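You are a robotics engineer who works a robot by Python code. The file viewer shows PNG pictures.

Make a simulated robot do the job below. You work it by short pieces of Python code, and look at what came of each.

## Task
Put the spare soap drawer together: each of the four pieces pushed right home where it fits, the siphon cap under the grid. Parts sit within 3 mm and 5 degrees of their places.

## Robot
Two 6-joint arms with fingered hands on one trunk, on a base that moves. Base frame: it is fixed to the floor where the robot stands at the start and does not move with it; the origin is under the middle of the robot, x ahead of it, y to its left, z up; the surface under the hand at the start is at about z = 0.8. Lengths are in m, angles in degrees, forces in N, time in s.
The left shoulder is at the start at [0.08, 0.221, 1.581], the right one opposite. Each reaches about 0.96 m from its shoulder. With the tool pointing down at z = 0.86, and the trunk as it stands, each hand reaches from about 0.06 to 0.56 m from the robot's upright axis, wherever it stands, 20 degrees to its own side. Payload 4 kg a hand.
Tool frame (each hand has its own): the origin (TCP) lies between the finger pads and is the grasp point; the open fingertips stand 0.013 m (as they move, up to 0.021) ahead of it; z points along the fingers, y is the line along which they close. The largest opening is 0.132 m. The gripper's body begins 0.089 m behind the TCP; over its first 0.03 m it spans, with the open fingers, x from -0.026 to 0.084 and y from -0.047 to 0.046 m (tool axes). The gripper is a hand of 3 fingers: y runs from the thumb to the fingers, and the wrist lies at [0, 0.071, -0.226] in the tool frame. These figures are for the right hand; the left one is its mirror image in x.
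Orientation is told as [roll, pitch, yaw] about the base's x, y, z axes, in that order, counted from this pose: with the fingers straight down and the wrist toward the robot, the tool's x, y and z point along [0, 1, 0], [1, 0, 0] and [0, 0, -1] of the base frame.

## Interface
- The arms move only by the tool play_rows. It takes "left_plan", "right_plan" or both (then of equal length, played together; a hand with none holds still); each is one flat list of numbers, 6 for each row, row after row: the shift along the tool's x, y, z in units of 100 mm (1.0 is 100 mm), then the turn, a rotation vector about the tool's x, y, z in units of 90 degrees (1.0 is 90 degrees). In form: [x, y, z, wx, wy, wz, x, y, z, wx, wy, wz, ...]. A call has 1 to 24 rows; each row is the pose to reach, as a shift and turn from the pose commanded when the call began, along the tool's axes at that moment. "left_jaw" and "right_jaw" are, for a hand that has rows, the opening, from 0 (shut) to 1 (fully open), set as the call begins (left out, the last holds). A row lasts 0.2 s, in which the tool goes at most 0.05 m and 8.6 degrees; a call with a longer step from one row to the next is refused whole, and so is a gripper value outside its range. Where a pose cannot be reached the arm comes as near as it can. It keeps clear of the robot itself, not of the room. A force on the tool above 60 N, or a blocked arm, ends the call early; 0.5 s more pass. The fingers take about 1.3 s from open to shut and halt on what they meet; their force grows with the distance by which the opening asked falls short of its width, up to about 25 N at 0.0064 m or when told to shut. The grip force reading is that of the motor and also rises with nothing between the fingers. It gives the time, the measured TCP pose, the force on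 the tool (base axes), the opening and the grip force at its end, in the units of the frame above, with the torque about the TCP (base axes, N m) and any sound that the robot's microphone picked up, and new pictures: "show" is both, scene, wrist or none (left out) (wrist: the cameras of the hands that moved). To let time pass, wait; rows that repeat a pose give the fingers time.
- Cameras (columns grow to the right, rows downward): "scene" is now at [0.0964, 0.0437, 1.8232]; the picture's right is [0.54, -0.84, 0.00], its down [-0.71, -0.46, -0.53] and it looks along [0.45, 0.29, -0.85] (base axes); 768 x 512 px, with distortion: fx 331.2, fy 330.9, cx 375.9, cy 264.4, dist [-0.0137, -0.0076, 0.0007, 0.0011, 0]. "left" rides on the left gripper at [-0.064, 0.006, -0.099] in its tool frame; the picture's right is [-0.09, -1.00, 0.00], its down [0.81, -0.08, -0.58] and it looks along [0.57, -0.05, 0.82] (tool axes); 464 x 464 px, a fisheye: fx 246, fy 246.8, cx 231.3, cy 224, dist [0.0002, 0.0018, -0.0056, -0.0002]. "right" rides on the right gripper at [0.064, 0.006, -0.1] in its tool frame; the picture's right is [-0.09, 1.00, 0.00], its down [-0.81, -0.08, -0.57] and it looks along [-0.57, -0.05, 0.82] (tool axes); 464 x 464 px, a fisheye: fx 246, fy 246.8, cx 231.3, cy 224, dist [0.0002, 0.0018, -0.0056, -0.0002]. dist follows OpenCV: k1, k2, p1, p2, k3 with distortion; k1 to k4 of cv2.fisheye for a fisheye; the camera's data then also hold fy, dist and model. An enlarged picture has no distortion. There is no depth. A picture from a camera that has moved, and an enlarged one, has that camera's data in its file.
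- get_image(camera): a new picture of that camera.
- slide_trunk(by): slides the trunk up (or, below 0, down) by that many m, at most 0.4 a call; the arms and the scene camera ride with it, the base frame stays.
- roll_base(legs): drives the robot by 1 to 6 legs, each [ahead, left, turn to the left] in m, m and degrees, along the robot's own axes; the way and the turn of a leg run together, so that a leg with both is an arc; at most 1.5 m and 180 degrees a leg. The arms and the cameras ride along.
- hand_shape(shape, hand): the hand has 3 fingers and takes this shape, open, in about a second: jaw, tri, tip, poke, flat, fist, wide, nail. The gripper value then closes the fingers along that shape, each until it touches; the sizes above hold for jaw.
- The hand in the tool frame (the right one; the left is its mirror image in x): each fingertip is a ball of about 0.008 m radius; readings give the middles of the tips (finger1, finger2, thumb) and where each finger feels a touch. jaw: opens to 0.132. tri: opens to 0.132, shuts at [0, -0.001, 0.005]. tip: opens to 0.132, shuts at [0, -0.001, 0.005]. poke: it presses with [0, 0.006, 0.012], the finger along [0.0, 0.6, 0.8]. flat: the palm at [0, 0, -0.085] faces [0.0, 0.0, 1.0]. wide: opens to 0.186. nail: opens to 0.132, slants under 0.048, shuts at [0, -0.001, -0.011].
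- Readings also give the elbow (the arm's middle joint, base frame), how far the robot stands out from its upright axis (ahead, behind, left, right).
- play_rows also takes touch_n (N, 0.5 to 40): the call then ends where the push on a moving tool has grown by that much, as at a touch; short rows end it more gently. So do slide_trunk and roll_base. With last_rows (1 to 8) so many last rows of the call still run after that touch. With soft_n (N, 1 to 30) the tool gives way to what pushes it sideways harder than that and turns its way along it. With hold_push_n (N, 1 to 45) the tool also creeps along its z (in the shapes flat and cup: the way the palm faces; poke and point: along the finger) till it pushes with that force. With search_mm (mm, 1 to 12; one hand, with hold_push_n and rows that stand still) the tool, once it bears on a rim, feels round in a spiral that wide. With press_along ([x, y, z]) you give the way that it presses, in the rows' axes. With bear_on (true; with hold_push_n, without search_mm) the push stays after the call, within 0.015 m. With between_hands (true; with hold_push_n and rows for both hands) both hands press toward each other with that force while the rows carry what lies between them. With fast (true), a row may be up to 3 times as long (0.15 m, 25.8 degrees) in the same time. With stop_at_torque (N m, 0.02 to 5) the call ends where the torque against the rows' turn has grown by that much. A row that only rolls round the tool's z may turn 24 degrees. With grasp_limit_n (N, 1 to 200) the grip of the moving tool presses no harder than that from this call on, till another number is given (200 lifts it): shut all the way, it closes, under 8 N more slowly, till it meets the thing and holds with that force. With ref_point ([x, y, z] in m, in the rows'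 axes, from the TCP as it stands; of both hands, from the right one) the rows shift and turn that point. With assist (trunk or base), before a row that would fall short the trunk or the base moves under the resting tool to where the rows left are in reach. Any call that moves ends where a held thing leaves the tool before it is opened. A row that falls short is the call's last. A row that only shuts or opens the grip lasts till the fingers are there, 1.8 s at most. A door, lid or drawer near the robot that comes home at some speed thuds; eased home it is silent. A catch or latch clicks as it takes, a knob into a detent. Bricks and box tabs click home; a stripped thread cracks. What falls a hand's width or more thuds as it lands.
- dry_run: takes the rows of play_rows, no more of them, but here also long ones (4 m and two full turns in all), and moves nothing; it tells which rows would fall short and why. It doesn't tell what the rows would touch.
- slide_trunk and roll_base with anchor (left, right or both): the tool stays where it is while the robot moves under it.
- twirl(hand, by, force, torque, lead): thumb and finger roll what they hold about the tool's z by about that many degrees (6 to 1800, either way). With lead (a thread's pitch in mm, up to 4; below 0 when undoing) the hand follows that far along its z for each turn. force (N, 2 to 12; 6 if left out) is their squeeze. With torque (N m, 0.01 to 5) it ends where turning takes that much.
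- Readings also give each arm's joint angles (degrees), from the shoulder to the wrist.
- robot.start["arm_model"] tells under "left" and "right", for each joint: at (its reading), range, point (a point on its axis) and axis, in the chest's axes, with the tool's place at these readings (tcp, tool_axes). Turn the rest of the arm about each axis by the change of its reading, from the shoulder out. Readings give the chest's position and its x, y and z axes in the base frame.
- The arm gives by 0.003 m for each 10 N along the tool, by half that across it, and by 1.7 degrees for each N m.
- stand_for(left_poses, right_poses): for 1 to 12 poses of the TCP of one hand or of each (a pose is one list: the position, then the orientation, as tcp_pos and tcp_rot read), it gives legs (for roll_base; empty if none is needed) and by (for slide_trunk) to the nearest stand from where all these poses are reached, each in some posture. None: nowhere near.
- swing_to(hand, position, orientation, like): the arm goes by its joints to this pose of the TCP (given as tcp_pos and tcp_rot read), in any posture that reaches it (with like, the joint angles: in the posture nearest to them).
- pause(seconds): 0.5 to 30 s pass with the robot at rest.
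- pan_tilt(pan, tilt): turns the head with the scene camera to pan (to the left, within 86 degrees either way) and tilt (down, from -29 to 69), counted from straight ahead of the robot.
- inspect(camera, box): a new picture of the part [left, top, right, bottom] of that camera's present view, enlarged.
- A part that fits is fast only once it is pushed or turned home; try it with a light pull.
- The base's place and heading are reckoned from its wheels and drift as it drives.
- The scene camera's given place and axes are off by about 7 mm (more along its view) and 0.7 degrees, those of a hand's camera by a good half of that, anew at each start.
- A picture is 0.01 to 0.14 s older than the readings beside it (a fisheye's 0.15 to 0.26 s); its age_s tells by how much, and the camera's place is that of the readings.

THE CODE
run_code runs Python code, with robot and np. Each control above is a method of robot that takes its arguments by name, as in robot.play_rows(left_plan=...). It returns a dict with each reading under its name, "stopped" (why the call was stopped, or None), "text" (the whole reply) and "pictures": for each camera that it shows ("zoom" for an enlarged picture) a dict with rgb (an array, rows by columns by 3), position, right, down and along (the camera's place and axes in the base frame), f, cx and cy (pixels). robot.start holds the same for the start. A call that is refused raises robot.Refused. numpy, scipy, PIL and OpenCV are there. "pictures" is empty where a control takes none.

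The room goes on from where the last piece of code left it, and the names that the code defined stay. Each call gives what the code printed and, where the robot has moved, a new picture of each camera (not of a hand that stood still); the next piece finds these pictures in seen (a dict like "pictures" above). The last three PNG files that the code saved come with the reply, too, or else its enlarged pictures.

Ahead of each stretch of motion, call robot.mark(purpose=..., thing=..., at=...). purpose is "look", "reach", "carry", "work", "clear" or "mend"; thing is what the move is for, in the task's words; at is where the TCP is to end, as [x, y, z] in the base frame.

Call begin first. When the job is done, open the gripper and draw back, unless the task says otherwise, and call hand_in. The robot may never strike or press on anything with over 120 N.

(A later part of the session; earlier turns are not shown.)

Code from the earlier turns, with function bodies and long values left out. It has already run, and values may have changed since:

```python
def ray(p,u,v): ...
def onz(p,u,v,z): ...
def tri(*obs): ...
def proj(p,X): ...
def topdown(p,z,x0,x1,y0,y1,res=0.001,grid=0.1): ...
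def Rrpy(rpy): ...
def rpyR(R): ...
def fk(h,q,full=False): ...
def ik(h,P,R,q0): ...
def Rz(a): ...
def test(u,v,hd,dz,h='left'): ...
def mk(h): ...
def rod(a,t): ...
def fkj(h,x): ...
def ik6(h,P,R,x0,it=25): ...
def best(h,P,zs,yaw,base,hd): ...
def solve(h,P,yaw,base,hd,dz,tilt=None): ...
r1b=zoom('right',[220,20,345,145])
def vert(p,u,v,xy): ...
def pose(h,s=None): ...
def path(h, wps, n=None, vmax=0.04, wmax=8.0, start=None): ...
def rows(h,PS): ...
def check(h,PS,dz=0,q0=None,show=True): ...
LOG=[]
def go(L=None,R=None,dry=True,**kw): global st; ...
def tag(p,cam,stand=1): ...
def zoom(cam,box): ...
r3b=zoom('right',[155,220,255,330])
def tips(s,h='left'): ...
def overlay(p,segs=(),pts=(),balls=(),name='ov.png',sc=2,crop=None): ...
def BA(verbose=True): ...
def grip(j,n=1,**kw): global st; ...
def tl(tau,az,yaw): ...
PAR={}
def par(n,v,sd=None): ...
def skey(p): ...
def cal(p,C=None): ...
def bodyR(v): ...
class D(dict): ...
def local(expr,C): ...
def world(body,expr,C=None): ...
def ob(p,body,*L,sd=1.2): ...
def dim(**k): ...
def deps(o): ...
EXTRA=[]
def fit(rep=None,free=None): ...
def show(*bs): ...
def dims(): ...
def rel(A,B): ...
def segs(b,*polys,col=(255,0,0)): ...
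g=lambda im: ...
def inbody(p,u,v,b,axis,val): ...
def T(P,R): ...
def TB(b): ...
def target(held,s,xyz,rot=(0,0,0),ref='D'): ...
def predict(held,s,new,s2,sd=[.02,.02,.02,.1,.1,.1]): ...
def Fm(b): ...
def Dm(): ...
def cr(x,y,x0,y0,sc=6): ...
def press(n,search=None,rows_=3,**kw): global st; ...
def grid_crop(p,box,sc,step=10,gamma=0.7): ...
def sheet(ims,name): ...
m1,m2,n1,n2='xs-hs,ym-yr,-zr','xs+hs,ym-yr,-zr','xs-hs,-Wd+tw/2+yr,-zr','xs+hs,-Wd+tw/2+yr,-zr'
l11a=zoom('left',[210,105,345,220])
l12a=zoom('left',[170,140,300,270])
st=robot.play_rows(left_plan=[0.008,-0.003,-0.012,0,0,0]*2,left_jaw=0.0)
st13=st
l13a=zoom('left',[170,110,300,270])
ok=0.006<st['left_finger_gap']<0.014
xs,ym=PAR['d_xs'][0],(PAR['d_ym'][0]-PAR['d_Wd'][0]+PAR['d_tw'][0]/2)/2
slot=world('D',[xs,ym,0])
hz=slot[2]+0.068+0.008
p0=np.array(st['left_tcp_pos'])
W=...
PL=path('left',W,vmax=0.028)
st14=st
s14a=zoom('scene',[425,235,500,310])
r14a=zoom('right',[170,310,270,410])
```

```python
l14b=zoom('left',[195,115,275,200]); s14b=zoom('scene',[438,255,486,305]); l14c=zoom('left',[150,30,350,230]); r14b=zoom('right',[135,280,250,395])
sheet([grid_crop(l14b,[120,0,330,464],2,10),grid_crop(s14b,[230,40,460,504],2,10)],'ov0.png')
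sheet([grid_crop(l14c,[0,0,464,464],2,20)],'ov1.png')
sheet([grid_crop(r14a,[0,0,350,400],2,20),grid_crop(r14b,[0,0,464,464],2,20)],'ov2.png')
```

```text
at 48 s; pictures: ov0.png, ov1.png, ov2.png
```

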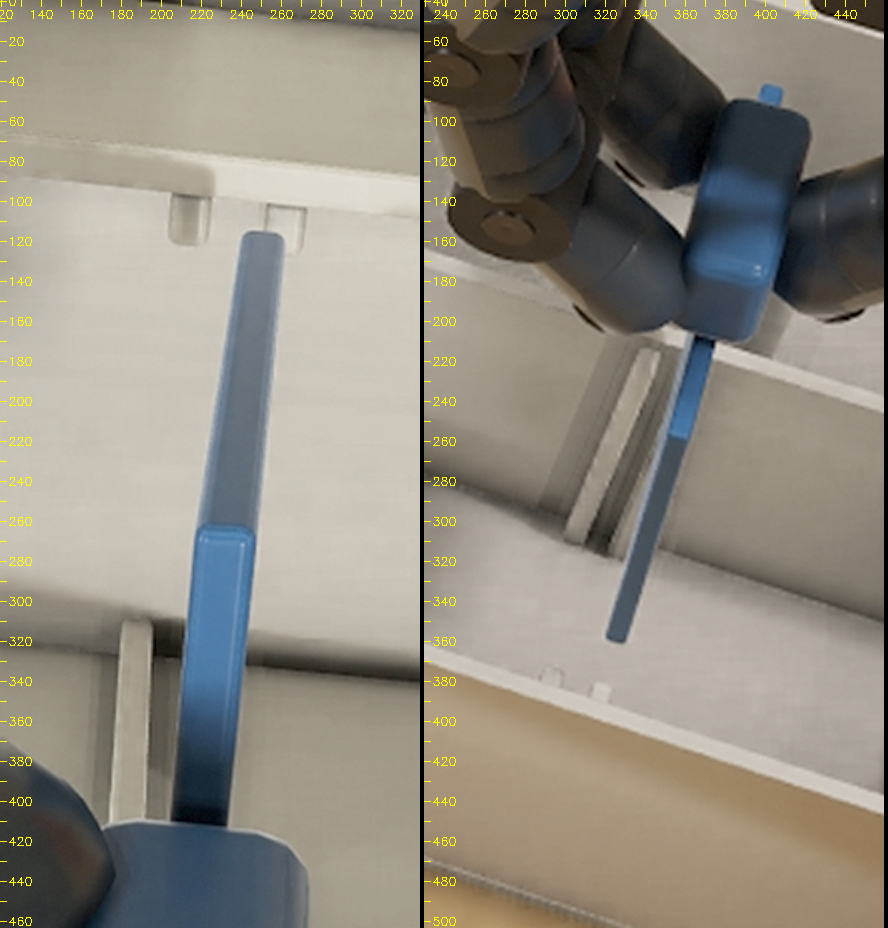

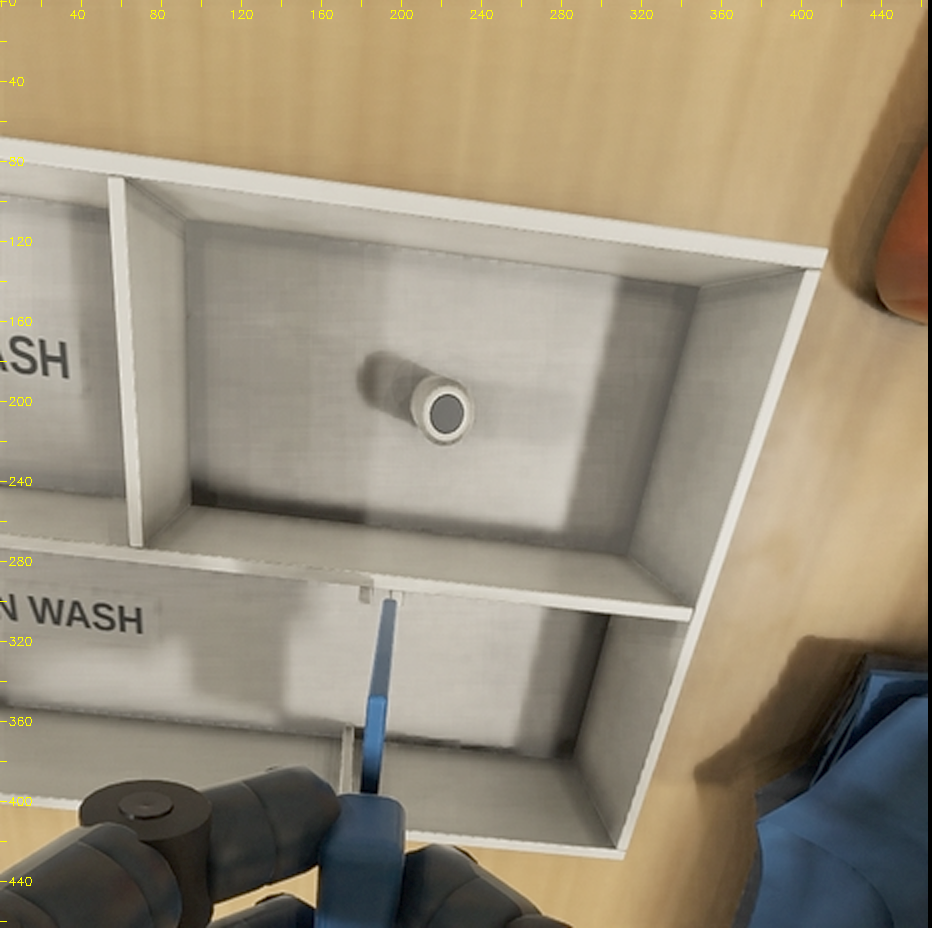

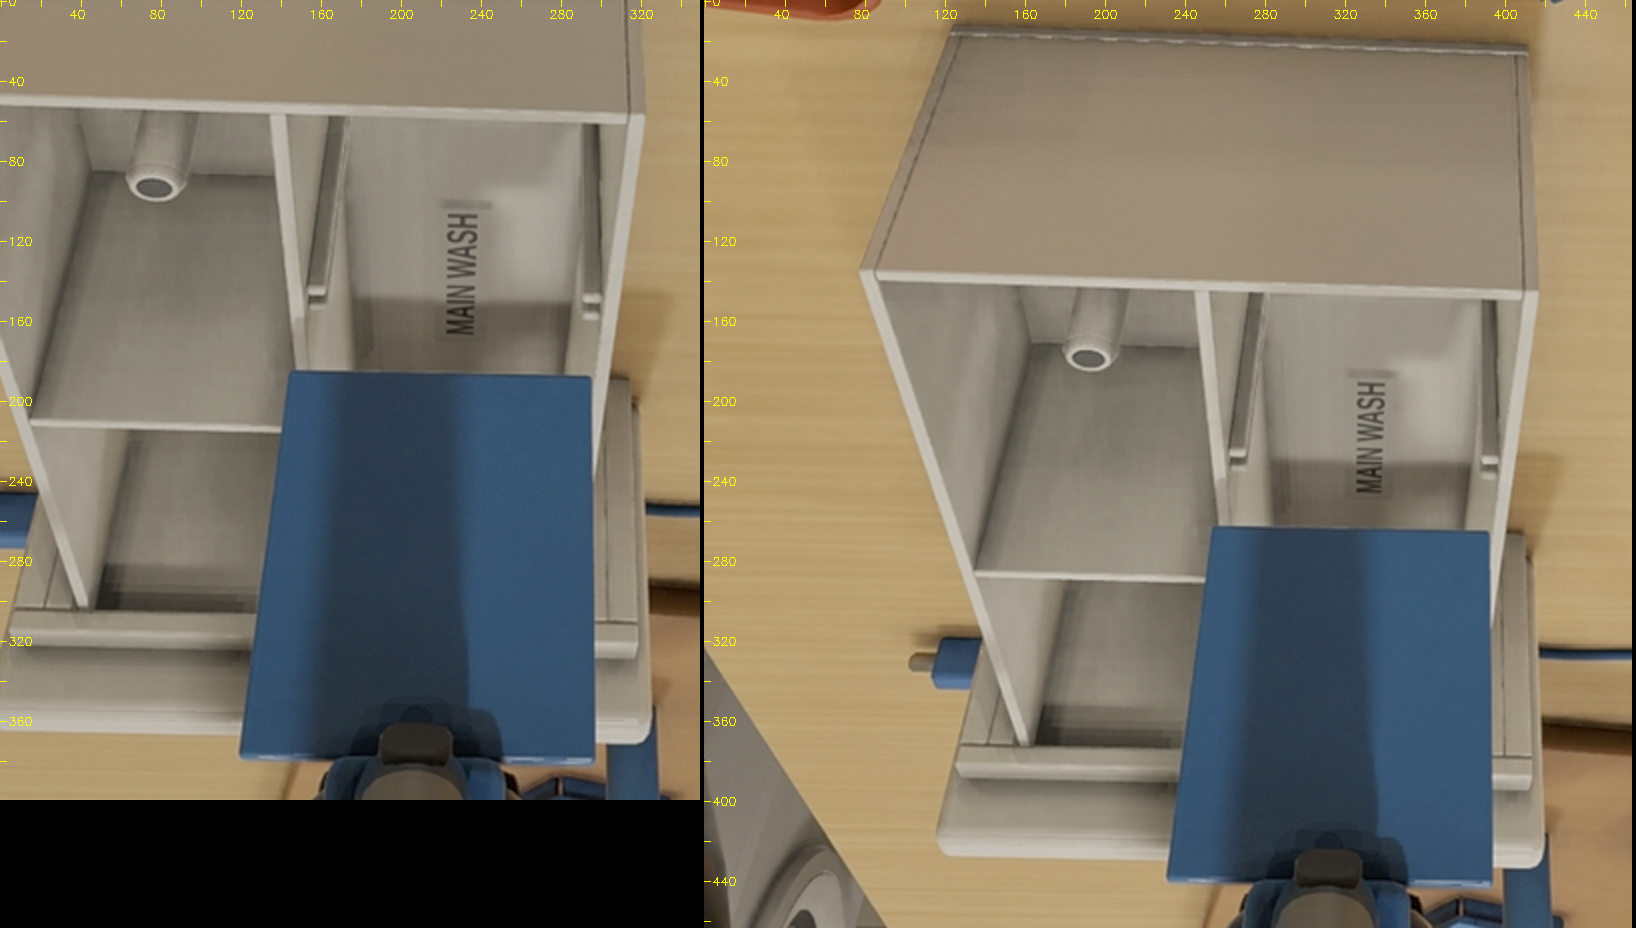

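```python
par('D2',PAR['D'],[.004,.004,.0005,.001,.001,.03])
par('V14',[0.707,0.097,0.928,0,0,np.radians(-78)],[.02,.02,.02,.1,.1,.1])
EXTRA.append((lambda C:(C['D2'][2]-C['D'][2])/.0002,['D','D2']))
ob(l14b,'V14',('0,Wv,-Hv',251,115),('0,Wv,0',231.5,263),sd=1.5); ob(l14b,'D2',(m1,214.5,109),(m2,261.5,114),sd=1.5)
ob(s14b,'V14',('0,-Wv,-Hv',326,360.5),('0,-Wv,0',357.5,258),('0,Wv,0',404,83),sd=1); ob(s14b,'D2',(n1,294,379),(n2,318.5,386.5),(m1,342.5,219),sd=1)
ob(s14a,'D2',('L,-Wd,0',498,456),('L-tw,ym,0',521,326),('xc,ym+tw/2,0',246,234),('xc,Wd-tw,0',279,129))
ob(l14c,'D2',('xc,Wd-tw,0',58,88),('xc,ym+tw/2,0',68,272.5),('xp,yp,-zp',223,206),('L,Wd,0',414,124),('L,-Wd,0',311,429),('L-tw,ym,0',346,306.5))
ob(r14a,'V14',('0.0012,Wv,-Hv',144,185),('0.0012,-Wv,-Hv',295.5,188),('-0.001,Wv,0',120,379),('-0.001,-Wv,0',297,382),sd=1)
ob(r14a,'D2',(m2,158,144.5),(m1,158,152),(n2,295.5,148.5),(n1,295,157),('L,-Wd,0',322,57),('xp,yp,-zp',77,93),('xc,Wd-tw,0',15,210),('L-tw,ym,0',138,56),sd=1)
ob(r14b,'D2',('L,Wd,0',78,134),('L,-Wd,0',417,145),('xp,yp,-zp',192,178.5),('xc,Wd-tw,0',135,285.5),('L-tw,ym,0',248.5,145),('L,Wd,-Hd',123,12),('L,-Wd,-Hd',411,23))
fit(rep=['V14']); show('D','D2','V14'); dims()
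def relp(A,B,e): return bodyR(PAR[A]).T@(world(B,e)-PAR[A][:3])*1000
print(rel('D2','V14'),relp('D2','V14','0,Wv,-Hv'),relp('D2','V14','0,-Wv,-Hv'))
print('wall inner faces',inbody(r14a,151,148,'D2',2,0),inbody(r14a,302,152,'D2',2,0),inbody(l14b,240,100,'D2',2,0))
```

```text
iters 7 rms 0.57
   l3e W (np.float64(0.5113315466119353), np.float64(0.5600593387234604), np.float64(0.9208636085952928)) [-15.7 -22.2]
   r1a D L,-Wd,0 [-2.8  1.2]
   l14b V14 0,Wv,-Hv [ 0.1 -0. ]
   l14b V14 0,Wv,0 [-0.1  0.9]
   s14b V14 0,-Wv,-Hv [-0.2  0.2]
   s14b V14 0,-Wv,0 [ 0.1 -0.5]
   s14b V14 0,Wv,0 [ 0.1 -1. ]
   r14a V14 0.0012,Wv,-Hv [ 0.5 -0.1]
   r14a V14 0.0012,-Wv,-Hv [-0.1 -0.2]
   r14a V14 -0.001,Wv,0 [-0.1 -0.3]
   r14a V14 -0.001,-Wv,0 [-0.3 -0.4]
D [0.7012 0.264  0.8601] [ -0.01  -0.01 -78.07] sd [0.3 0.4 0.5] [0.05 0.05 0.07]
D2 [0.7018 0.2631 0.8601] [ -0.     0.03 -78.14] sd [0.7 0.7 0.4] [0.05 0.05 0.12]
V14 [0.7071 0.0993 0.9272] [ -0.04  -3.27 -76.9 ] sd [0.6 0.6 0.5] [0.18 0.22 0.27]
{'L': ((232.7), 0.4), 'Wd': ((61.8), 0.1), 'Wp': ((69.4), 0.2), 'tp': ((3.3), 0.2), 'tw': ((2.9), 0.1), 'Hd': ((56.6), 0.3), 'xc': ((111.3), 0.3), 'ym': ((0.3), 0.1), 'xp': ((172.9), 0.4), 'yp': ((30.6), 0.2), 'zp': ((17.8), 0.3), 'xs': ((162.8), 0.3), 'Lr': ((77.9), 0.1), 'Ls': ((70.4), 0.2), 'Li': ((63.4), 0.2), 'Df': ((9.2), 0.2), 'Ht': ((59.6), 0.4), 'Hu': ((56.8), 0.2), 'Wv': ((28.1), 0.1), 'Hv': ((55.3), 0.3), 'Hk': ((17.4), 0.4), 'zr': ((2.3), 0.2), 'yr': ((3.8), 0.1), 'hs': ((3.4), 0.1)}
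(array([161.3596, -28.4738,  67.2146]), array([-0.0018, -3.2968,  1.2366])) [163.9355  -0.3945  11.9703] [165.1456 -56.488   12.007 ]
wall inner faces [167.8266  -1.2033   0.    ] [168.1862 -59.0443   0.    ] [162.7957  -1.4817   0.    ]
at 48 s; pictures: none, as the robot has not moved
```

```python
Hv=PAR['d_Hv'][0]; xs=PAR['d_xs'][0]
tg=target('V14',st14,[xs,-0.0301,Hv+0.002],ref='D2'); print(tg)
go(path('left',[tg],n=4))
st15=st; predict('V14',st14,'V15',st15); print(rel('D2','V15'),relp('D2','V15','0,Wv,-Hv'),relp('D2','V15','0,-Wv,-Hv'))
l15b=zoom('left',[195,115,275,200]); s15b=zoom('scene',[438,255,486,305]); r15a=zoom('right',[170,310,270,410])
sheet([grid_crop(l15b,[120,0,330,464],2,10),grid_crop(s15b,[230,40,460,504],2,10),grid_crop(r15a,[100,30,350,400],2,10)],'ov0.png')
```

```text
[  0.706    0.0966   0.9278   0.309   -3.1967 101.0626]
{'stopped': None, 'time_s': 49.1, 'left_tcp_pos': [0.7063, 0.096, 0.9276], 'left_tcp_rot': [0.2, -3.2, 100.8], 'left_wrist_force': [-0.1, 0.3, 0.0], 'left_moment': [0.0, 0.0, 0.0], 'left_finger_gap': 0.0086, 'left_gripper_force': 24.8, 'left_joint angles': [-7.5, 20.4, 0.0, 85.0, 34.6, -91.6, 113.8]}
['left_fingertips: [[-0.012, 0.0116, 0.0056], [0.0124, 0.0118, 0.0048], [-0.0008, -0.0113, 0.003]]', 'left_touch: [[-0.0125, 0.0065, 0.0041], [0.0103, 0.0061, 0.0047], [0.0001, -0.005, 0.003]]', "left joints allow a turn about the tool's z of: [40.0, -50.0]"]
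(array([163.4148, -29.909 ,  57.1584]), array([ 0.1089,  0.0016, -0.2687])) [163.5451  -1.7509   1.8944] [163.282  -57.8568   1.7877]
at 49 s; pictures: scene, left, ov0.png
```

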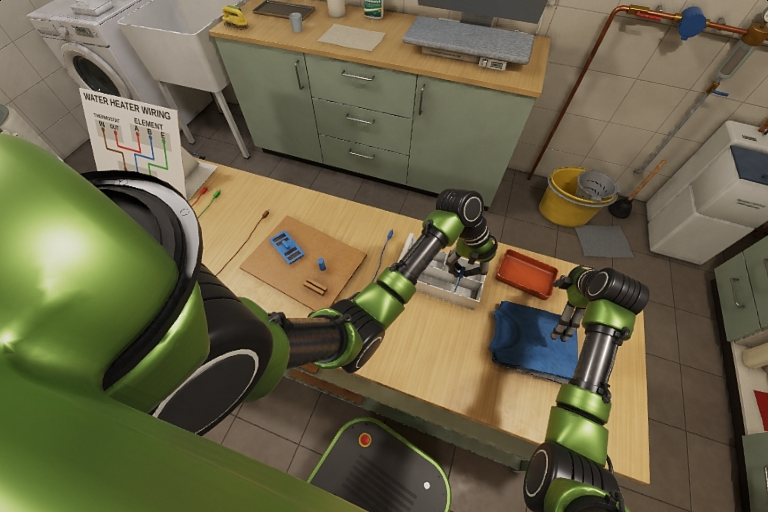

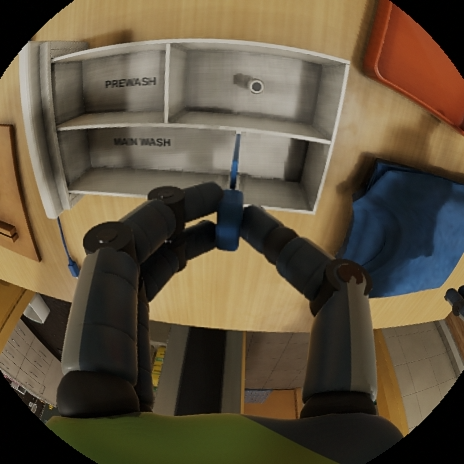

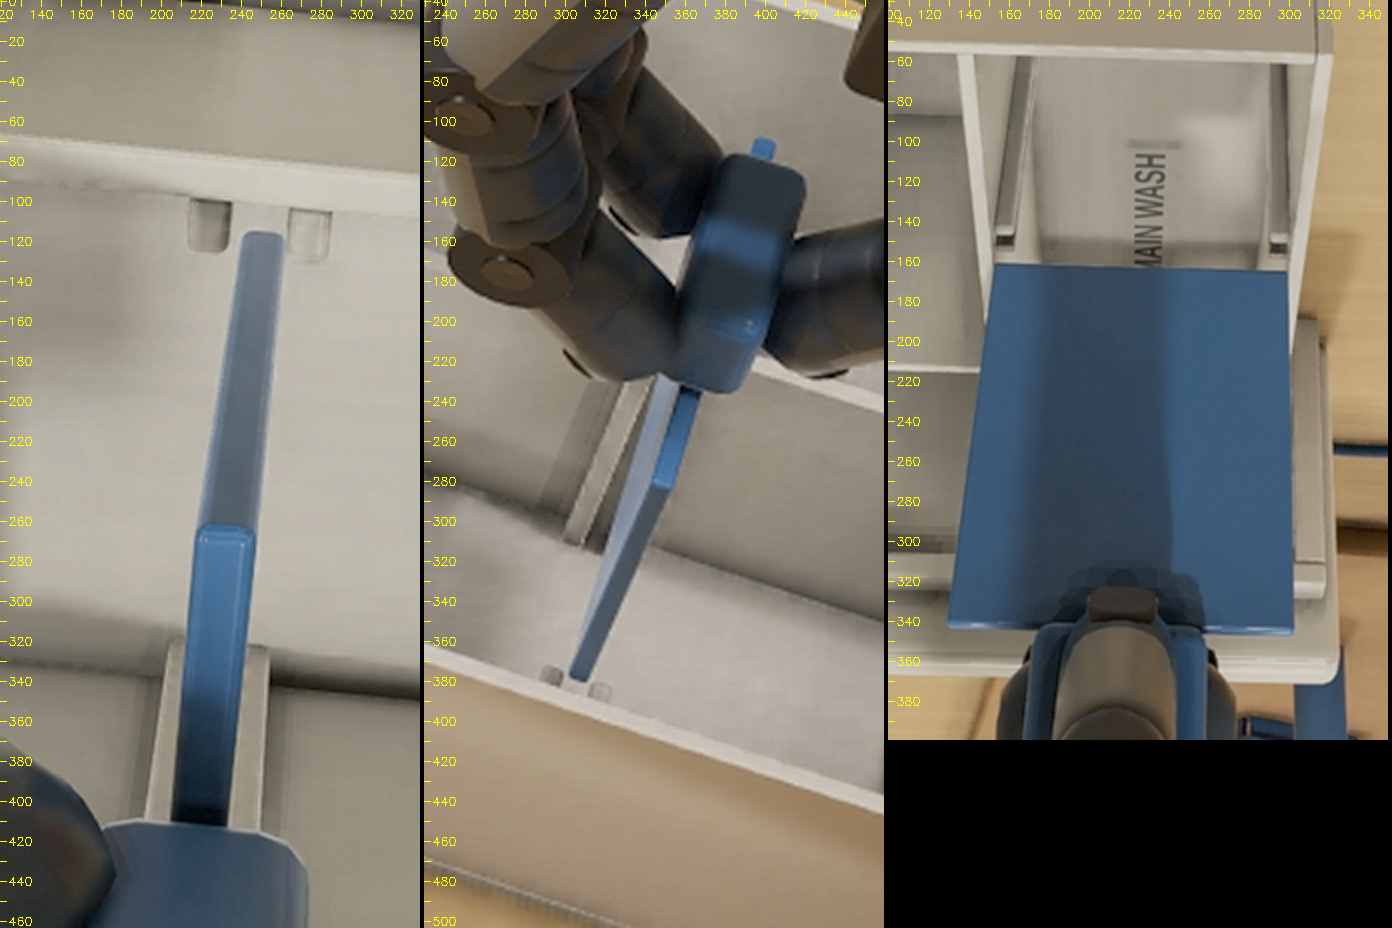

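```python
robot.mark(purpose='work',thing='divider',at=[0.706,0.0965,0.872])
base=np.r_[st['left_tcp_pos'],st['left_tcp_rot']]
PS=[base+np.r_[0,0,-d/1000,0,0,0] for d in (1.5,3,4.5,6,7.5,9.5,13,18,23,28,33,38,43,47,50,52,53.5,55,56.5,58,59.5)]
go(PS,touch_n=5)
st16=st; predict('V14',st14,'V16',st16); print(rel('D2','V16'),relp('D2','V16','0,Wv,-Hv'),relp('D2','V16','0,-Wv,-Hv'))
l16b=zoom('left',[175,115,295,235]); s16b=zoom('scene',[428,255,496,310]); r16a=zoom('right',[170,310,270,410])
```

```text
{'stopped': "stopped in row 21 (left hand): the force on the tool changed by as much as was asked; the commanded pose now lies on the row's line, as far along as the tool got", 'time_s': 54.1, 'left_tcp_pos': [0.706, 0.0975, 0.8712], 'left_tcp_rot': [0.1, -3.2, 100.8], 'left_wrist_force': [0.2, 0.1, 0.6], 'left_moment': [-0.04, -0.05, 0.01], 'left_finger_gap': 0.0085, 'left_gripper_force': 24.8, 'left_joint angles': [-7.5, 19.5, 0.0, 76.8, 34.8, -84.1, 108.6]}
['left_fingertips: [[-0.0117, 0.0111, 0.0052], [0.0118, 0.0101, 0.0053], [0.0, -0.0121, 0.0034]]', 'left_touch: [[-0.0119, 0.0062, 0.0036], [0.0116, 0.0056, 0.0045], [0.0005, -0.0058, 0.0041]]', "left joints allow a turn about the tool's z of: [60.0, -50.0]", "stopped in row 21 (left hand): the force on the tool changed by as much as was asked; the commanded pose now lies on the row's line, as far along as the tool got"]
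(array([161.9113, -29.8733,   0.7578]), array([ 0.2088, -0.    , -0.2742])) [162.046   -1.6189 -54.4571] [161.7775 -57.7245 -54.6615]
at 54 s; pictures: scene, left, 136_zoom.png, 137_zoom.png, 138_zoom.png
```

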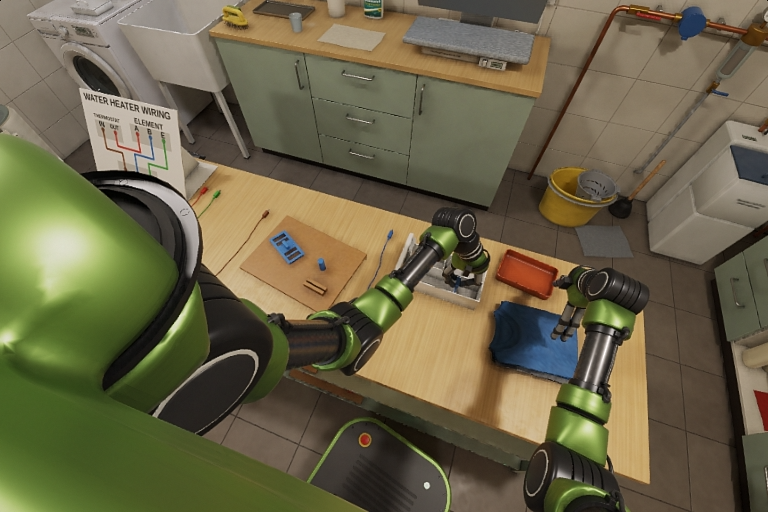

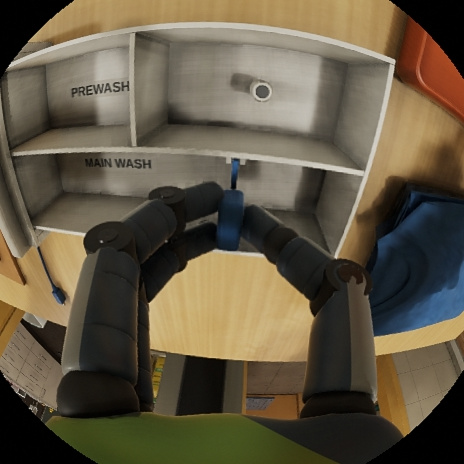

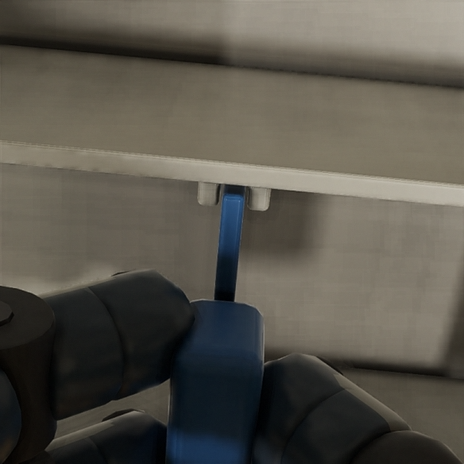

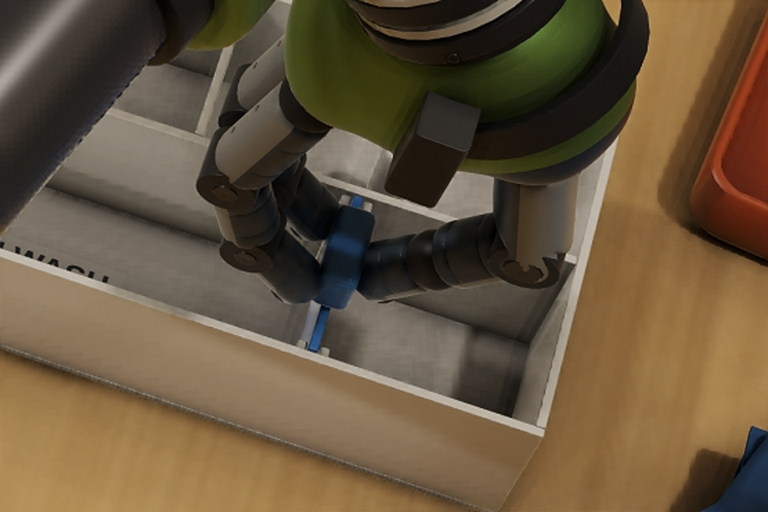

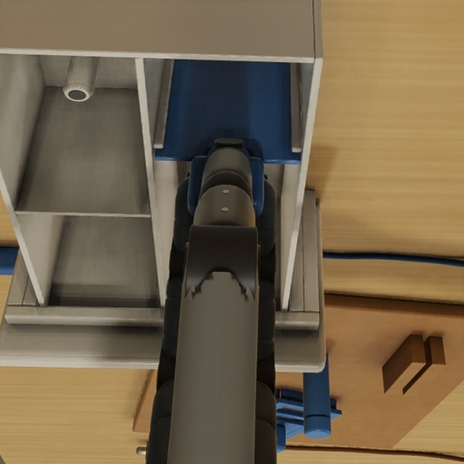

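```python
press(12,rows_=6)
st17=st; predict('V14',st14,'V17',st17); print(rel('D2','V17'))
l17b=zoom('left',[175,115,295,235]); r17a=zoom('right',[170,310,270,410])
```

```text
time_s: 55.5
left_tcp_pos: [0.7075, 0.0964, 0.8705]
left_tcp_rot: [0.0, -3.2, 101.0]
left_wrist_force: [-2.9, 0.5, 11.5]
left_mean force: [-1.67, 0.35, 10.54]
left_moment: [0.01, -0.01, 0.01]
left_finger_gap: 0.0087
left_gripper_force: 25.0
left_fingertips: [[-0.0117, 0.0111, 0.0052], [0.0122, 0.011, 0.0043], [0.0, -0.0117, 0.0033]]
left_touch: [[-0.0111, 0.0062, 0.0043], [0.0111, 0.0064, 0.0043], [0.0001, -0.0059, 0.0029]]
left_joint angles: [-7.6, 19.8, 0.0, 76.0, 34.8, -83.7, 108.4]
left joints allow a turn about the tool's z of: [60.0, -50.0]
(array([163.2964, -28.6167,   0.0586]), array([ 0.3085, -0.0011, -0.0797]))
at 56 s; pictures: scene, 141_zoom.png, 142_zoom.png
```

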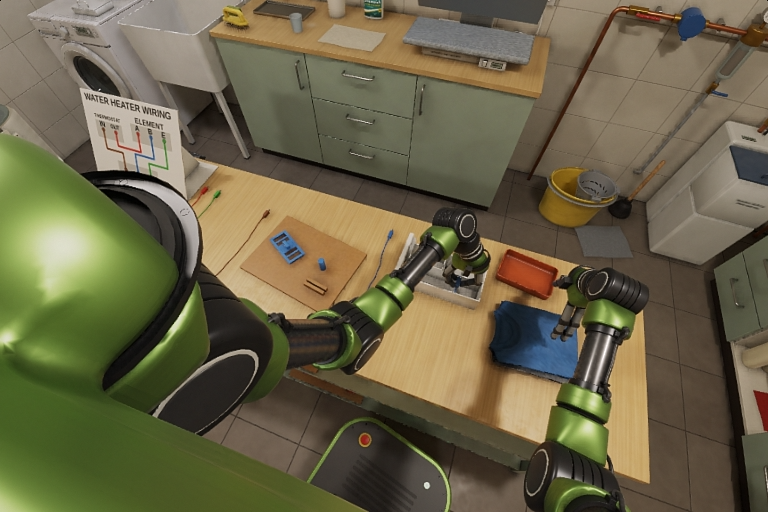

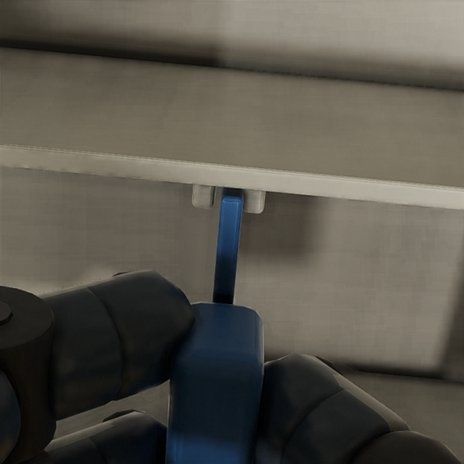

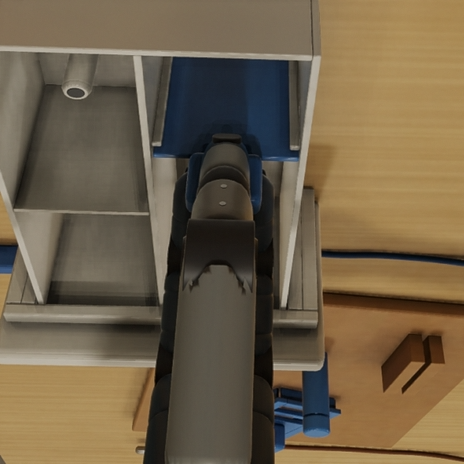

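```python
dim(Hi=.054)
ob(l14c,'D2',('xc+tw/2,Wd-tw,-Hi',93,109),('L-tw,Wd-tw,-Hi',349,143),('L-tw,ym+tw/2,-Hi',314,277),('xc+tw/2,ym+tw/2,-Hi',95,252),('L-tw,-Wd+tw,-Hi',286,378),sd=1.5)
ob(r1b,'D',('L-tw,Wd-tw,-Hi',317,399),('xc+tw/2,Wd-tw,-Hi',306,111),sd=1.5)
ob(r3b,'D',('xc+tw/2,Wd-tw,-Hi',126,201),sd=1.5); ob(r14a,'D2',('xc+tw/2,Wd-tw,-Hi',46,86),sd=1.5)
ob(s14b,'D2',('xs-hs,ym-yr-0.002,-Hi',304,311),('xs+hs,ym-yr-0.002,-Hi',327,319),sd=2.5)
fit(); dims()
for p in (r16a,r17a):
    a=p['rgb'].astype(int); blue=(a[...,2]-a[...,0]>15)
    for u in (165,175,280,290):
        col=np.where(blue[100:200,u])[0]+100; print(u,col.max(),inbody(p,u,col.max()+0.5,'D2',0,xs-0.0012),end=' ')
    print()
    g=a.mean(2); print('cross wall row',np.argmax(g[200:222,60])+200,'rear rim',np.argmax(g[40:65,100])+40)
print('ref',np.argmax(r14a['rgb'].mean(2)[200:222,60])+200,np.argmax(r14a['rgb'].mean(2)[40:65,100])+40)
```

```text
iters 1 rms 0.57
   l3e W (np.float64(0.5113315466119353), np.float64(0.5600593387234604), np.float64(0.9208636085952928)) [-15.6 -22.2]
   r1a D L,-Wd,0 [-2.8  1.2]
{'L': ((232.7), 0.4), 'Wd': ((61.8), 0.1), 'Wp': ((69.4), 0.2), 'tp': ((3.3), 0.2), 'tw': ((3.0), 0.1), 'Hd': ((56.6), 0.3), 'xc': ((111.3), 0.3), 'ym': ((0.2), 0.1), 'xp': ((172.9), 0.4), 'yp': ((30.6), 0.2), 'zp': ((17.8), 0.3), 'xs': ((162.8), 0.3), 'Lr': ((77.9), 0.1), 'Ls': ((70.4), 0.2), 'Li': ((63.4), 0.2), 'Df': ((9.2), 0.2), 'Ht': ((59.6), 0.4), 'Hu': ((56.8), 0.2), 'Wv': ((28.1), 0.1), 'Hv': ((55.3), 0.3), 'Hk': ((17.4), 0.4), 'zr': ((2.3), 0.2), 'yr': ((3.8), 0.1), 'hs': ((3.4), 0.1), 'Hi': ((53.6), 0.5)}
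165 159 [161.613   -6.4967  -0.1354] 175 159 [161.613  -10.3478  -0.2424] 280 163 [161.613  -51.0704   0.1167] 290 163 [161.613  -54.9592   0.0095] 
cross wall row 213 rear rim 55
165 156 [161.613   -7.0785  -0.791 ] 175 156 [161.613  -10.9394  -0.9016] 280 160 [161.613  -51.7668  -0.5719] 290 160 [161.613  -55.6657  -0.6827] 
cross wall row 211 rear rim 52
ref 212 54
at 56 s; pictures: none, as the robot has not moved
```

```python
robot.mark(purpose='work',thing='divider',at=[0.7065,0.097,0.874])
st=robot.play_rows(left_plan=sum([list(pose('left')[1].T@[0,0,d/100])+[0,0,0] for d in (2,4,5.5,5.5,5.5,5.5)],[])); LOG.append(st)
print('\n'.join(l for l in st['text'].split('\n') if not l.startswith(('right','trunk','robot x','stands','chest','head','left_elbow','left_shape'))))
r18a=zoom('right',[170,310,270,410]); l18b=zoom('left',[175,115,295,235])
p=r18a; a=p['rgb'].astype(int); blue=(a[...,2]-a[...,0]>15); g=a.mean(2)
print([np.where(blue[100:200,u])[0].max()+100 for u in (165,175,280,290)],np.argmax(g[200:222,60])+200,np.argmax(g[40:65,100])+40)
```

```text
time_s: 56.8
left_tcp_pos: [0.7053, 0.0956, 0.8712]
left_tcp_rot: [0.1, -3.2, 101.0]
left_wrist_force: [0.6, 0.8, 2.0]
left_mean force: [0.0, -0.06, 2.78]
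left_moment: [-0.04, -0.01, 0.04]
left_finger_gap: 0.0087
left_gripper_force: 25.2
left_fingertips: [[-0.0117, 0.0111, 0.0052], [0.0122, 0.011, 0.0043], [0.0001, -0.012, 0.0031]]
left_touch: [[-0.013, 0.0059, 0.0047], [0.0108, 0.0057, 0.0045], [-0.0004, -0.0057, 0.0034]]
left_joint angles: [-7.6, 19.6, 0.0, 76.6, 34.8, -84.0, 108.6]
left joints allow a turn about the tool's z of: [60.0, -50.0]
[np.int64(157), np.int64(157), np.int64(161), np.int64(161)] 212 53
at 57 s; pictures: scene, 145_zoom.png, 146_zoom.png
```

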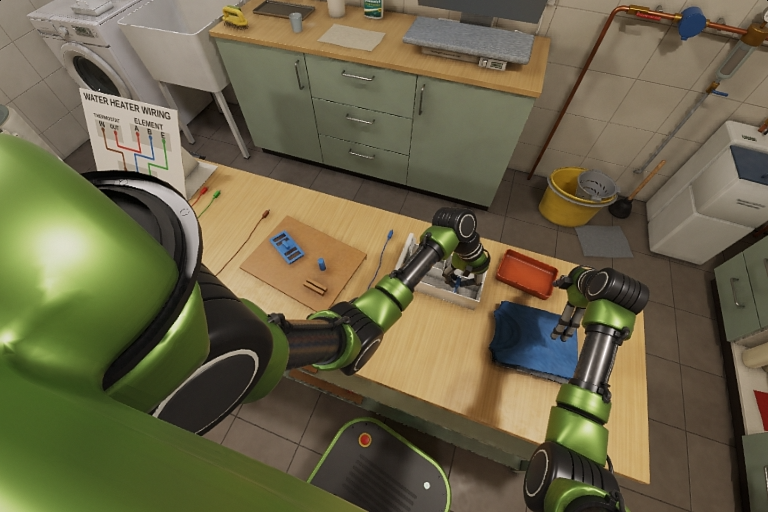

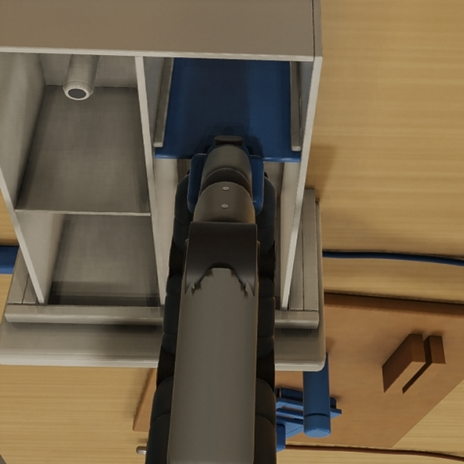

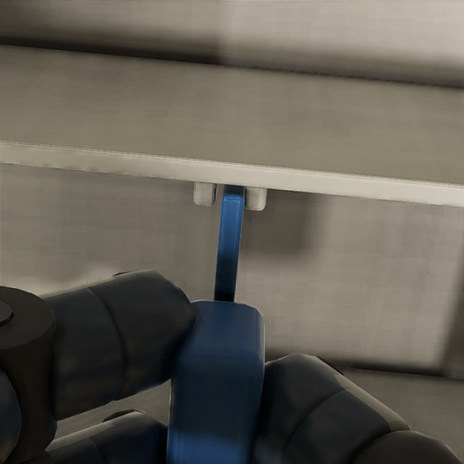

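```python
def up(ds,**kw):
    global st
    st=robot.play_rows(left_plan=sum([list(pose('left')[1].T@[0,0,d/100])+[0,0,0] for d in ds],[]),**kw); LOG.append(st)
    print('\n'.join(l for l in st['text'].split('\n') if not l.startswith(('right','trunk','robot x','stands','chest','head','left_elbow','left_shape'))))
up((2,4,5,5,5,5,5))
r19a=zoom('right',[170,310,270,410]); l19b=zoom('left',[175,115,295,235])
p=r19a; a=p['rgb'].astype(int); blue=(a[...,2]-a[...,0]>15); g=a.mean(2)
print([np.where(blue[100:200,u])[0].max()+100 for u in (165,175,280,290)],np.argmax(g[200:222,60])+200,np.argmax(g[40:75,100])+40)
```

```text
time_s: 58.3
left_tcp_pos: [0.7068, 0.0972, 0.876]
left_tcp_rot: [0.1, -3.2, 101.0]
left_wrist_force: [-0.3, -0.7, -1.0]
left_mean force: [0.0, -0.21, 0.07]
left_moment: [-0.03, 0.01, 0.02]
left_finger_gap: 0.0087
left_gripper_force: 25.1
left_fingertips: [[-0.0117, 0.0111, 0.0052], [0.0122, 0.011, 0.0043], [0.0001, -0.012, 0.0031]]
left_touch: [[-0.0124, 0.0056, 0.0035], [0.0107, 0.0062, 0.004], [-0.0003, -0.0061, 0.0042]]
left_joint angles: [-7.5, 19.6, 0.0, 77.4, 34.8, -84.7, 109.1]
left joints allow a turn about the tool's z of: [60.0, -50.0]
[np.int64(171), np.int64(171), np.int64(175), np.int64(175)] 212 54
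at 58 s; pictures: scene, left, 149_zoom.png, 150_zoom.png
```

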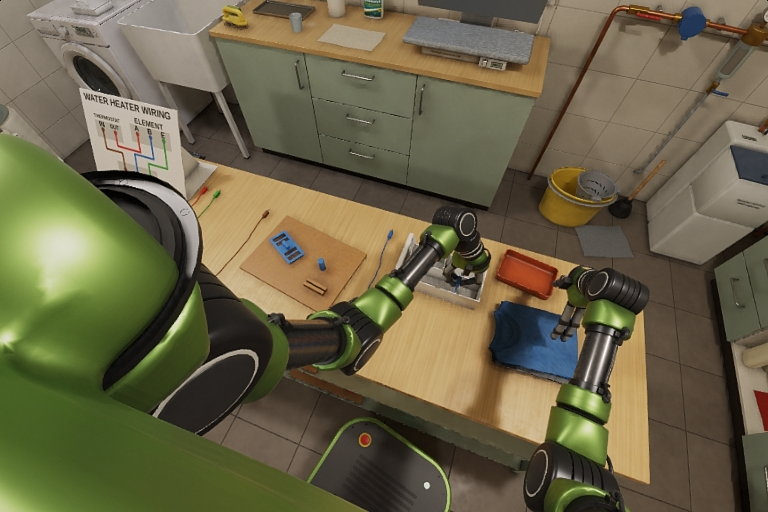

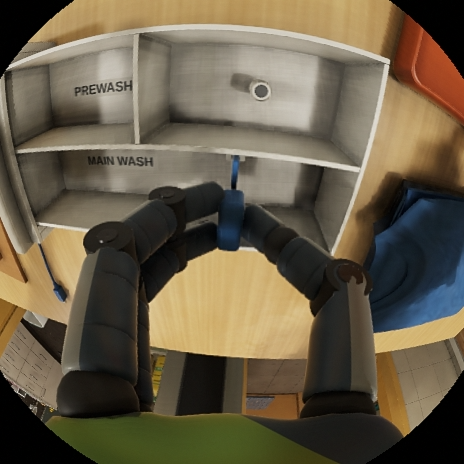

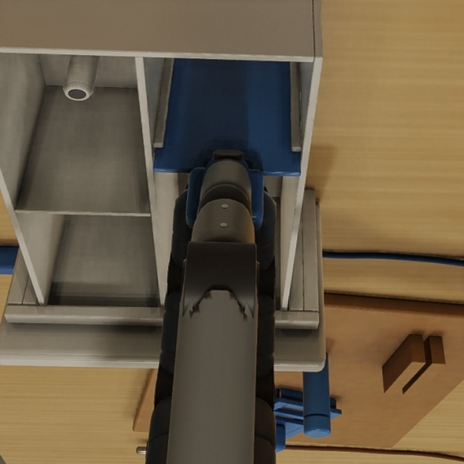

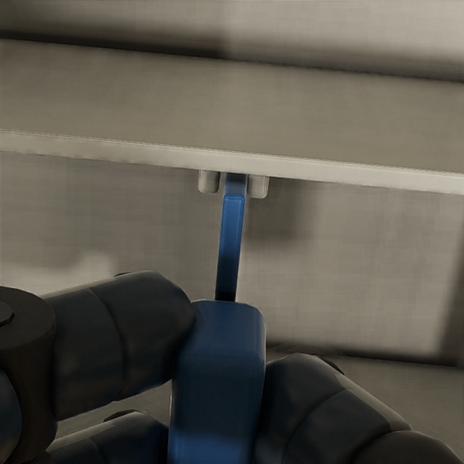

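```python
robot.mark(purpose='work',thing='divider',at=[0.7065,0.097,0.870])
press(22,rows_=10)
r20a=zoom('right',[170,310,270,410]); l20b=zoom('left',[175,115,295,235])
p=r20a; a=p['rgb'].astype(int); blue=(a[...,2]-a[...,0]>15); g=a.mean(2)
print([np.where(blue[100:200,u])[0].max()+100 for u in (165,175,280,290)],np.argmax(g[200:222,60])+200,np.argmax(g[40:75,100])+40)
```

```text
time_s: 60.5
left_tcp_pos: [0.7076, 0.0949, 0.8694]
left_tcp_rot: [-0.2, -3.2, 100.9]
left_wrist_force: [-4.7, 0.8, 21.5]
left_mean force: [-3.15, 0.83, 16.47]
left_moment: [0.08, 0.04, 0.03]
left_finger_gap: 0.0106
left_gripper_force: 25.3
left_fingertips: [[-0.0115, 0.0117, 0.0043], [0.0122, 0.0126, 0.0039], [-0.0001, -0.01, 0.0016]]
left_touch: [[-0.0117, 0.0068, 0.0039], [0.0106, 0.0067, 0.0038], [0.0, -0.0055, 0.0029]]
left_joint angles: [-7.6, 20.1, 0.0, 75.4, 34.8, -83.2, 108.1]
left joints allow a turn about the tool's z of: [70.0, -50.0]
[np.int64(155), np.int64(153), np.int64(159), np.int64(159)] 209 49
at 61 s; pictures: scene, left, 153_zoom.png, 154_zoom.png
```

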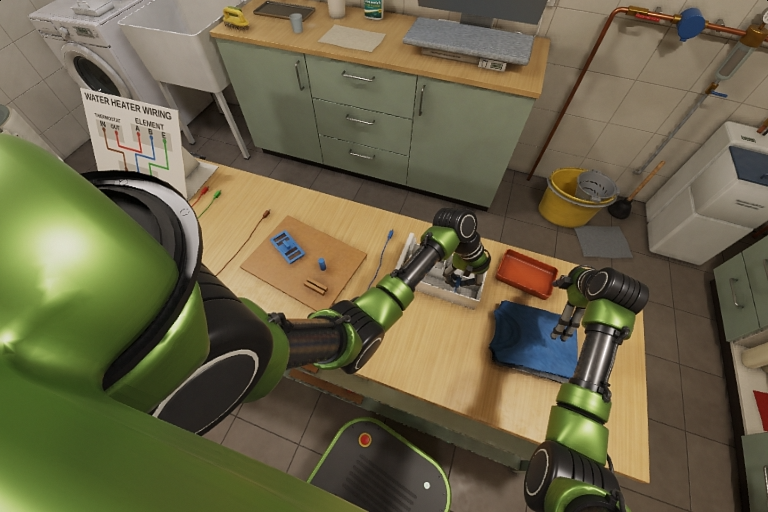

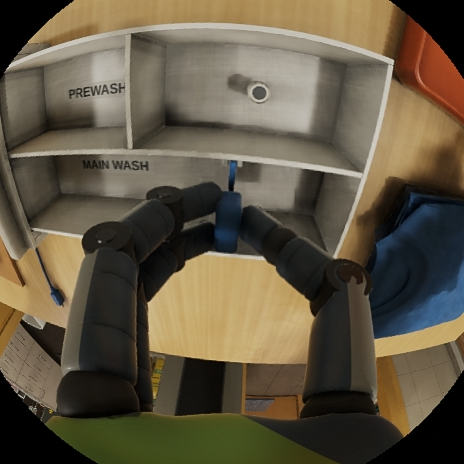

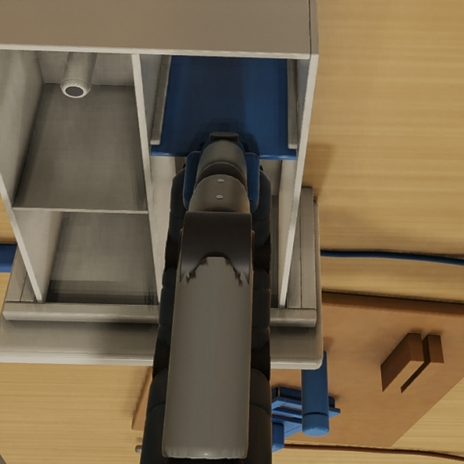

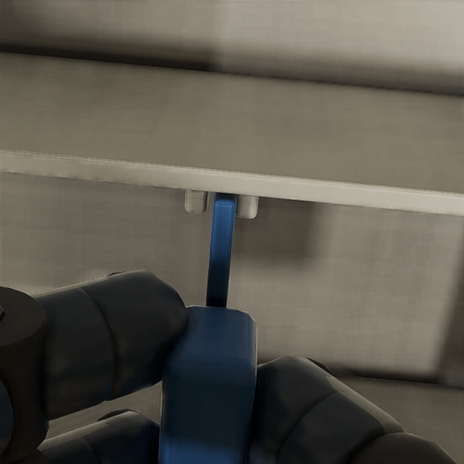

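```python
robot.mark(purpose='clear',thing='divider',at=[0.706,0.098,0.91])
up((5,9.5,11.5))
base=np.r_[st['left_tcp_pos'],st['left_tcp_rot']]
print('cap diameter',np.linalg.norm(onz(cal(l11a),321,228,0.853)-onz(cal(l11a),403,205,0.853)))
cap=PAR['p_cap']; yaw=125
ty=np.array([np.cos(np.radians(yaw)),np.sin(np.radians(yaw)),0])
capT=cap-0.002*ty
go([base,base,base+[0,0,0.007,0,0,0],base+[-0.002,0.002,0.024,0,1,0],base+[-0.008,0.012,0.045,0,2,1]],left_jaw=0.28)
robot.mark(purpose='reach',thing='siphon cap',at=[capT[0],capT[1],0.852])
PL=path('left',[[0.64,0.22,0.94,0,0,110],[0.575,0.40,0.93,0,0,122],[capT[0],capT[1],0.89,0,0,yaw]],vmax=0.035)
check('left',PL[::3]); go(PL)
st21=st
l21a=zoom('left',[180,110,290,230]); s21a=zoom('scene',[385,225,500,315]); 
print(proj(cal(l21a),cap))
```

```text
time_s: 61.4
left_tcp_pos: [0.7067, 0.0957, 0.8706]
left_tcp_rot: [0.2, -3.3, 101.0]
left_wrist_force: [0.4, 0.4, 1.4]
left_moment: [0.05, 0.01, -0.01]
left_finger_gap: 0.01
left_gripper_force: 24.8
left_fingertips: [[-0.0126, 0.0119, 0.0053], [0.012, 0.0114, 0.0057], [-0.0001, -0.01, 0.0016]]
left_touch: [[-0.0112, 0.0071, 0.005], [0.0114, 0.0077, 0.0051], [0.0003, -0.0056, 0.0037]]
left_joint angles: [-7.6, 19.8, 0.0, 76.3, 34.7, -83.9, 108.6]
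left joints allow a turn about the tool's z of: [60.0, -50.0]
cap diameter 0.018977260599535407
{'stopped': None, 'time_s': 64.0, 'left_tcp_pos': [0.6985, 0.1091, 0.9171], 'left_tcp_rot': [-0.1, -0.9, 102.0], 'left_wrist_force': [-1.1, 0.2, -0.8], 'left_moment': [-0.02, -0.01, 0.0], 'left_finger_gap': 0.0365, 'left_gripper_force': 0.0, 'left_joint angles': [-5.4, 17.8, 0.0, 86.3, 36.8, -90.2, 112.2]}
['left_fingertips: [[-0.0122, 0.0261, 0.0047], [0.0121, 0.027, 0.005], [0.0003, -0.0274, 0.0037]]', "left joints allow a turn about the tool's z of: [40.0, -50.0]"]
[  0.691   0.122   0.921  -0.084  -0.753 102.923] [ -4.  17.  89.  37. -92. 112.] 0.0 23
[  0.651   0.195   0.939  -0.007  -0.062 108.27 ] [  6.  11. 100.  39. -98. 113.] 0.0 17
[  0.616   0.276   0.939   0.      0.    114.02 ] [  17.    7.  105.   41. -102.  109.] 0.0 13
[  0.586   0.361   0.934   0.      0.    119.759] [  30.    6.  105.   42. -106.  104.] 0.0 9
[  0.567   0.439   0.912   0.      0.    123.836] [  40.    9.   97.   42. -106.   96.] 0.0 9
{'stopped': None, 'time_s': 68.2, 'left_tcp_pos': [0.5638, 0.469, 0.8896], 'left_tcp_rot': [0.0, -0.4, 124.9], 'left_wrist_force': [0.2, -0.4, 0.6], 'left_moment': [0.01, 0.02, 0.0], 'left_finger_gap': 0.0368, 'left_gripper_force': 0.1, 'left_joint angles': [42.6, 10.8, 0.0, 91.4, 40.7, -104.2, 92.1]}
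['left_fingertips: [[-0.0122, 0.0261, 0.0047], [0.0121, 0.027, 0.005], [0.0003, -0.0274, 0.0037]]', "left joints allow a turn about the tool's z of: [20.0, -80.0]"]
[[204.5546 330.5036]]
at 68 s; pictures: scene, left, 161_zoom.png, 162_zoom.png
```

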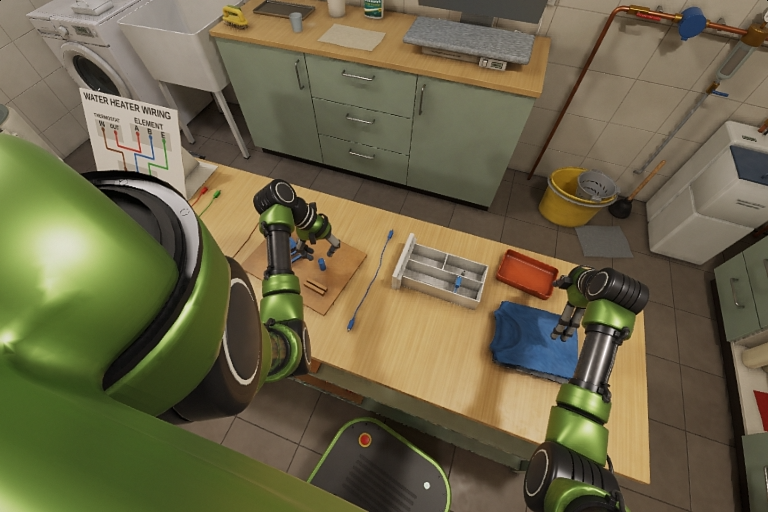

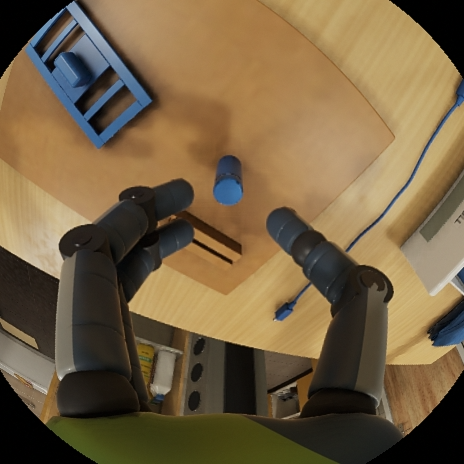

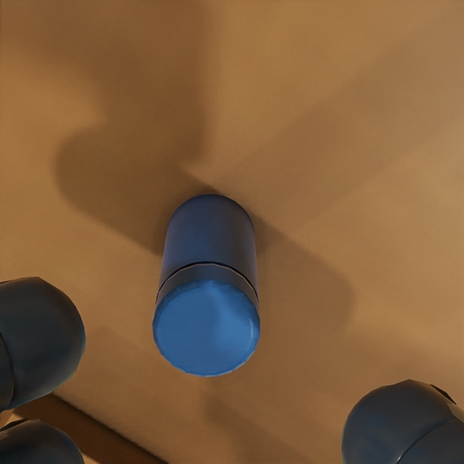

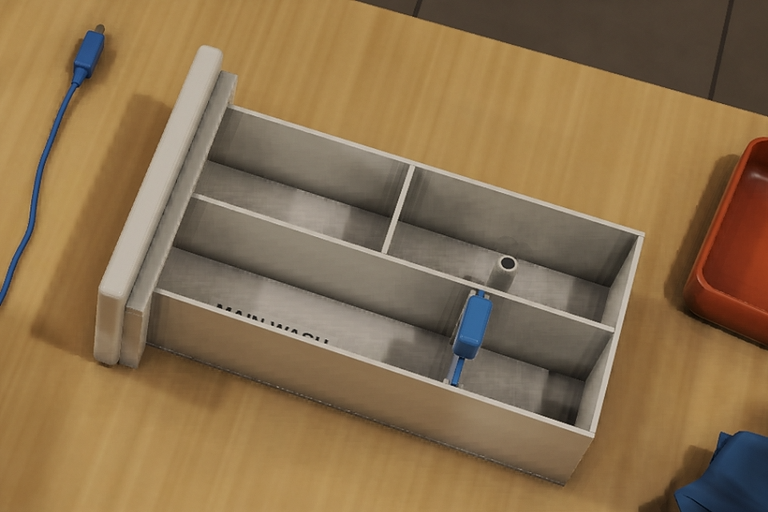

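```python
ob(l21a,None,('cap',206,330),sd=2)
l21b=zoom('left',[25,0,175,150]); l21c=zoom('left',[70,70,160,160]); s21b=zoom('scene',[300,245,345,285])
def intool(p,s,u,v,x):
    o,d=ray(cal(p),u,v); P,R=pose('left',s); o=R.T@(o-P); d=R.T@d; return (o+d*(x-o[0])/d[0])*1000
Lx=tag(robot.get_image(camera='left')['pictures']['left'],'left')
for n,uv,x in (('DIP',(133,191),-0.0215),('PIP',(73,238),-0.023),('thumb knuckle',(373,283),-0.013)): print(n,intool(Lx,st21,*uv,x))
for n,uv,x in (('DIP closed',(38,254),-0.0215),('distal underside',(140,220),-0.012),('underside at DIP',(40,236),-0.012)): print(n,intool(l13a,st13,*uv,x))
sheet([grid_crop(l21b,[0,0,464,464],2,20),l21c['rgb']],'ov0.png')
```

```text
DIP [-21.5     43.1238 -13.7959]
PIP [-23.      51.9787 -48.9492]
thumb knuckle [-13.     -50.0646 -49.7906]
DIP closed [-21.5     28.7918 -13.9638]
distal underside [-12.      17.0204  20.8672]
underside at DIP [-12.      34.5241  10.235 ]
at 68 s; pictures: ov0.png
```

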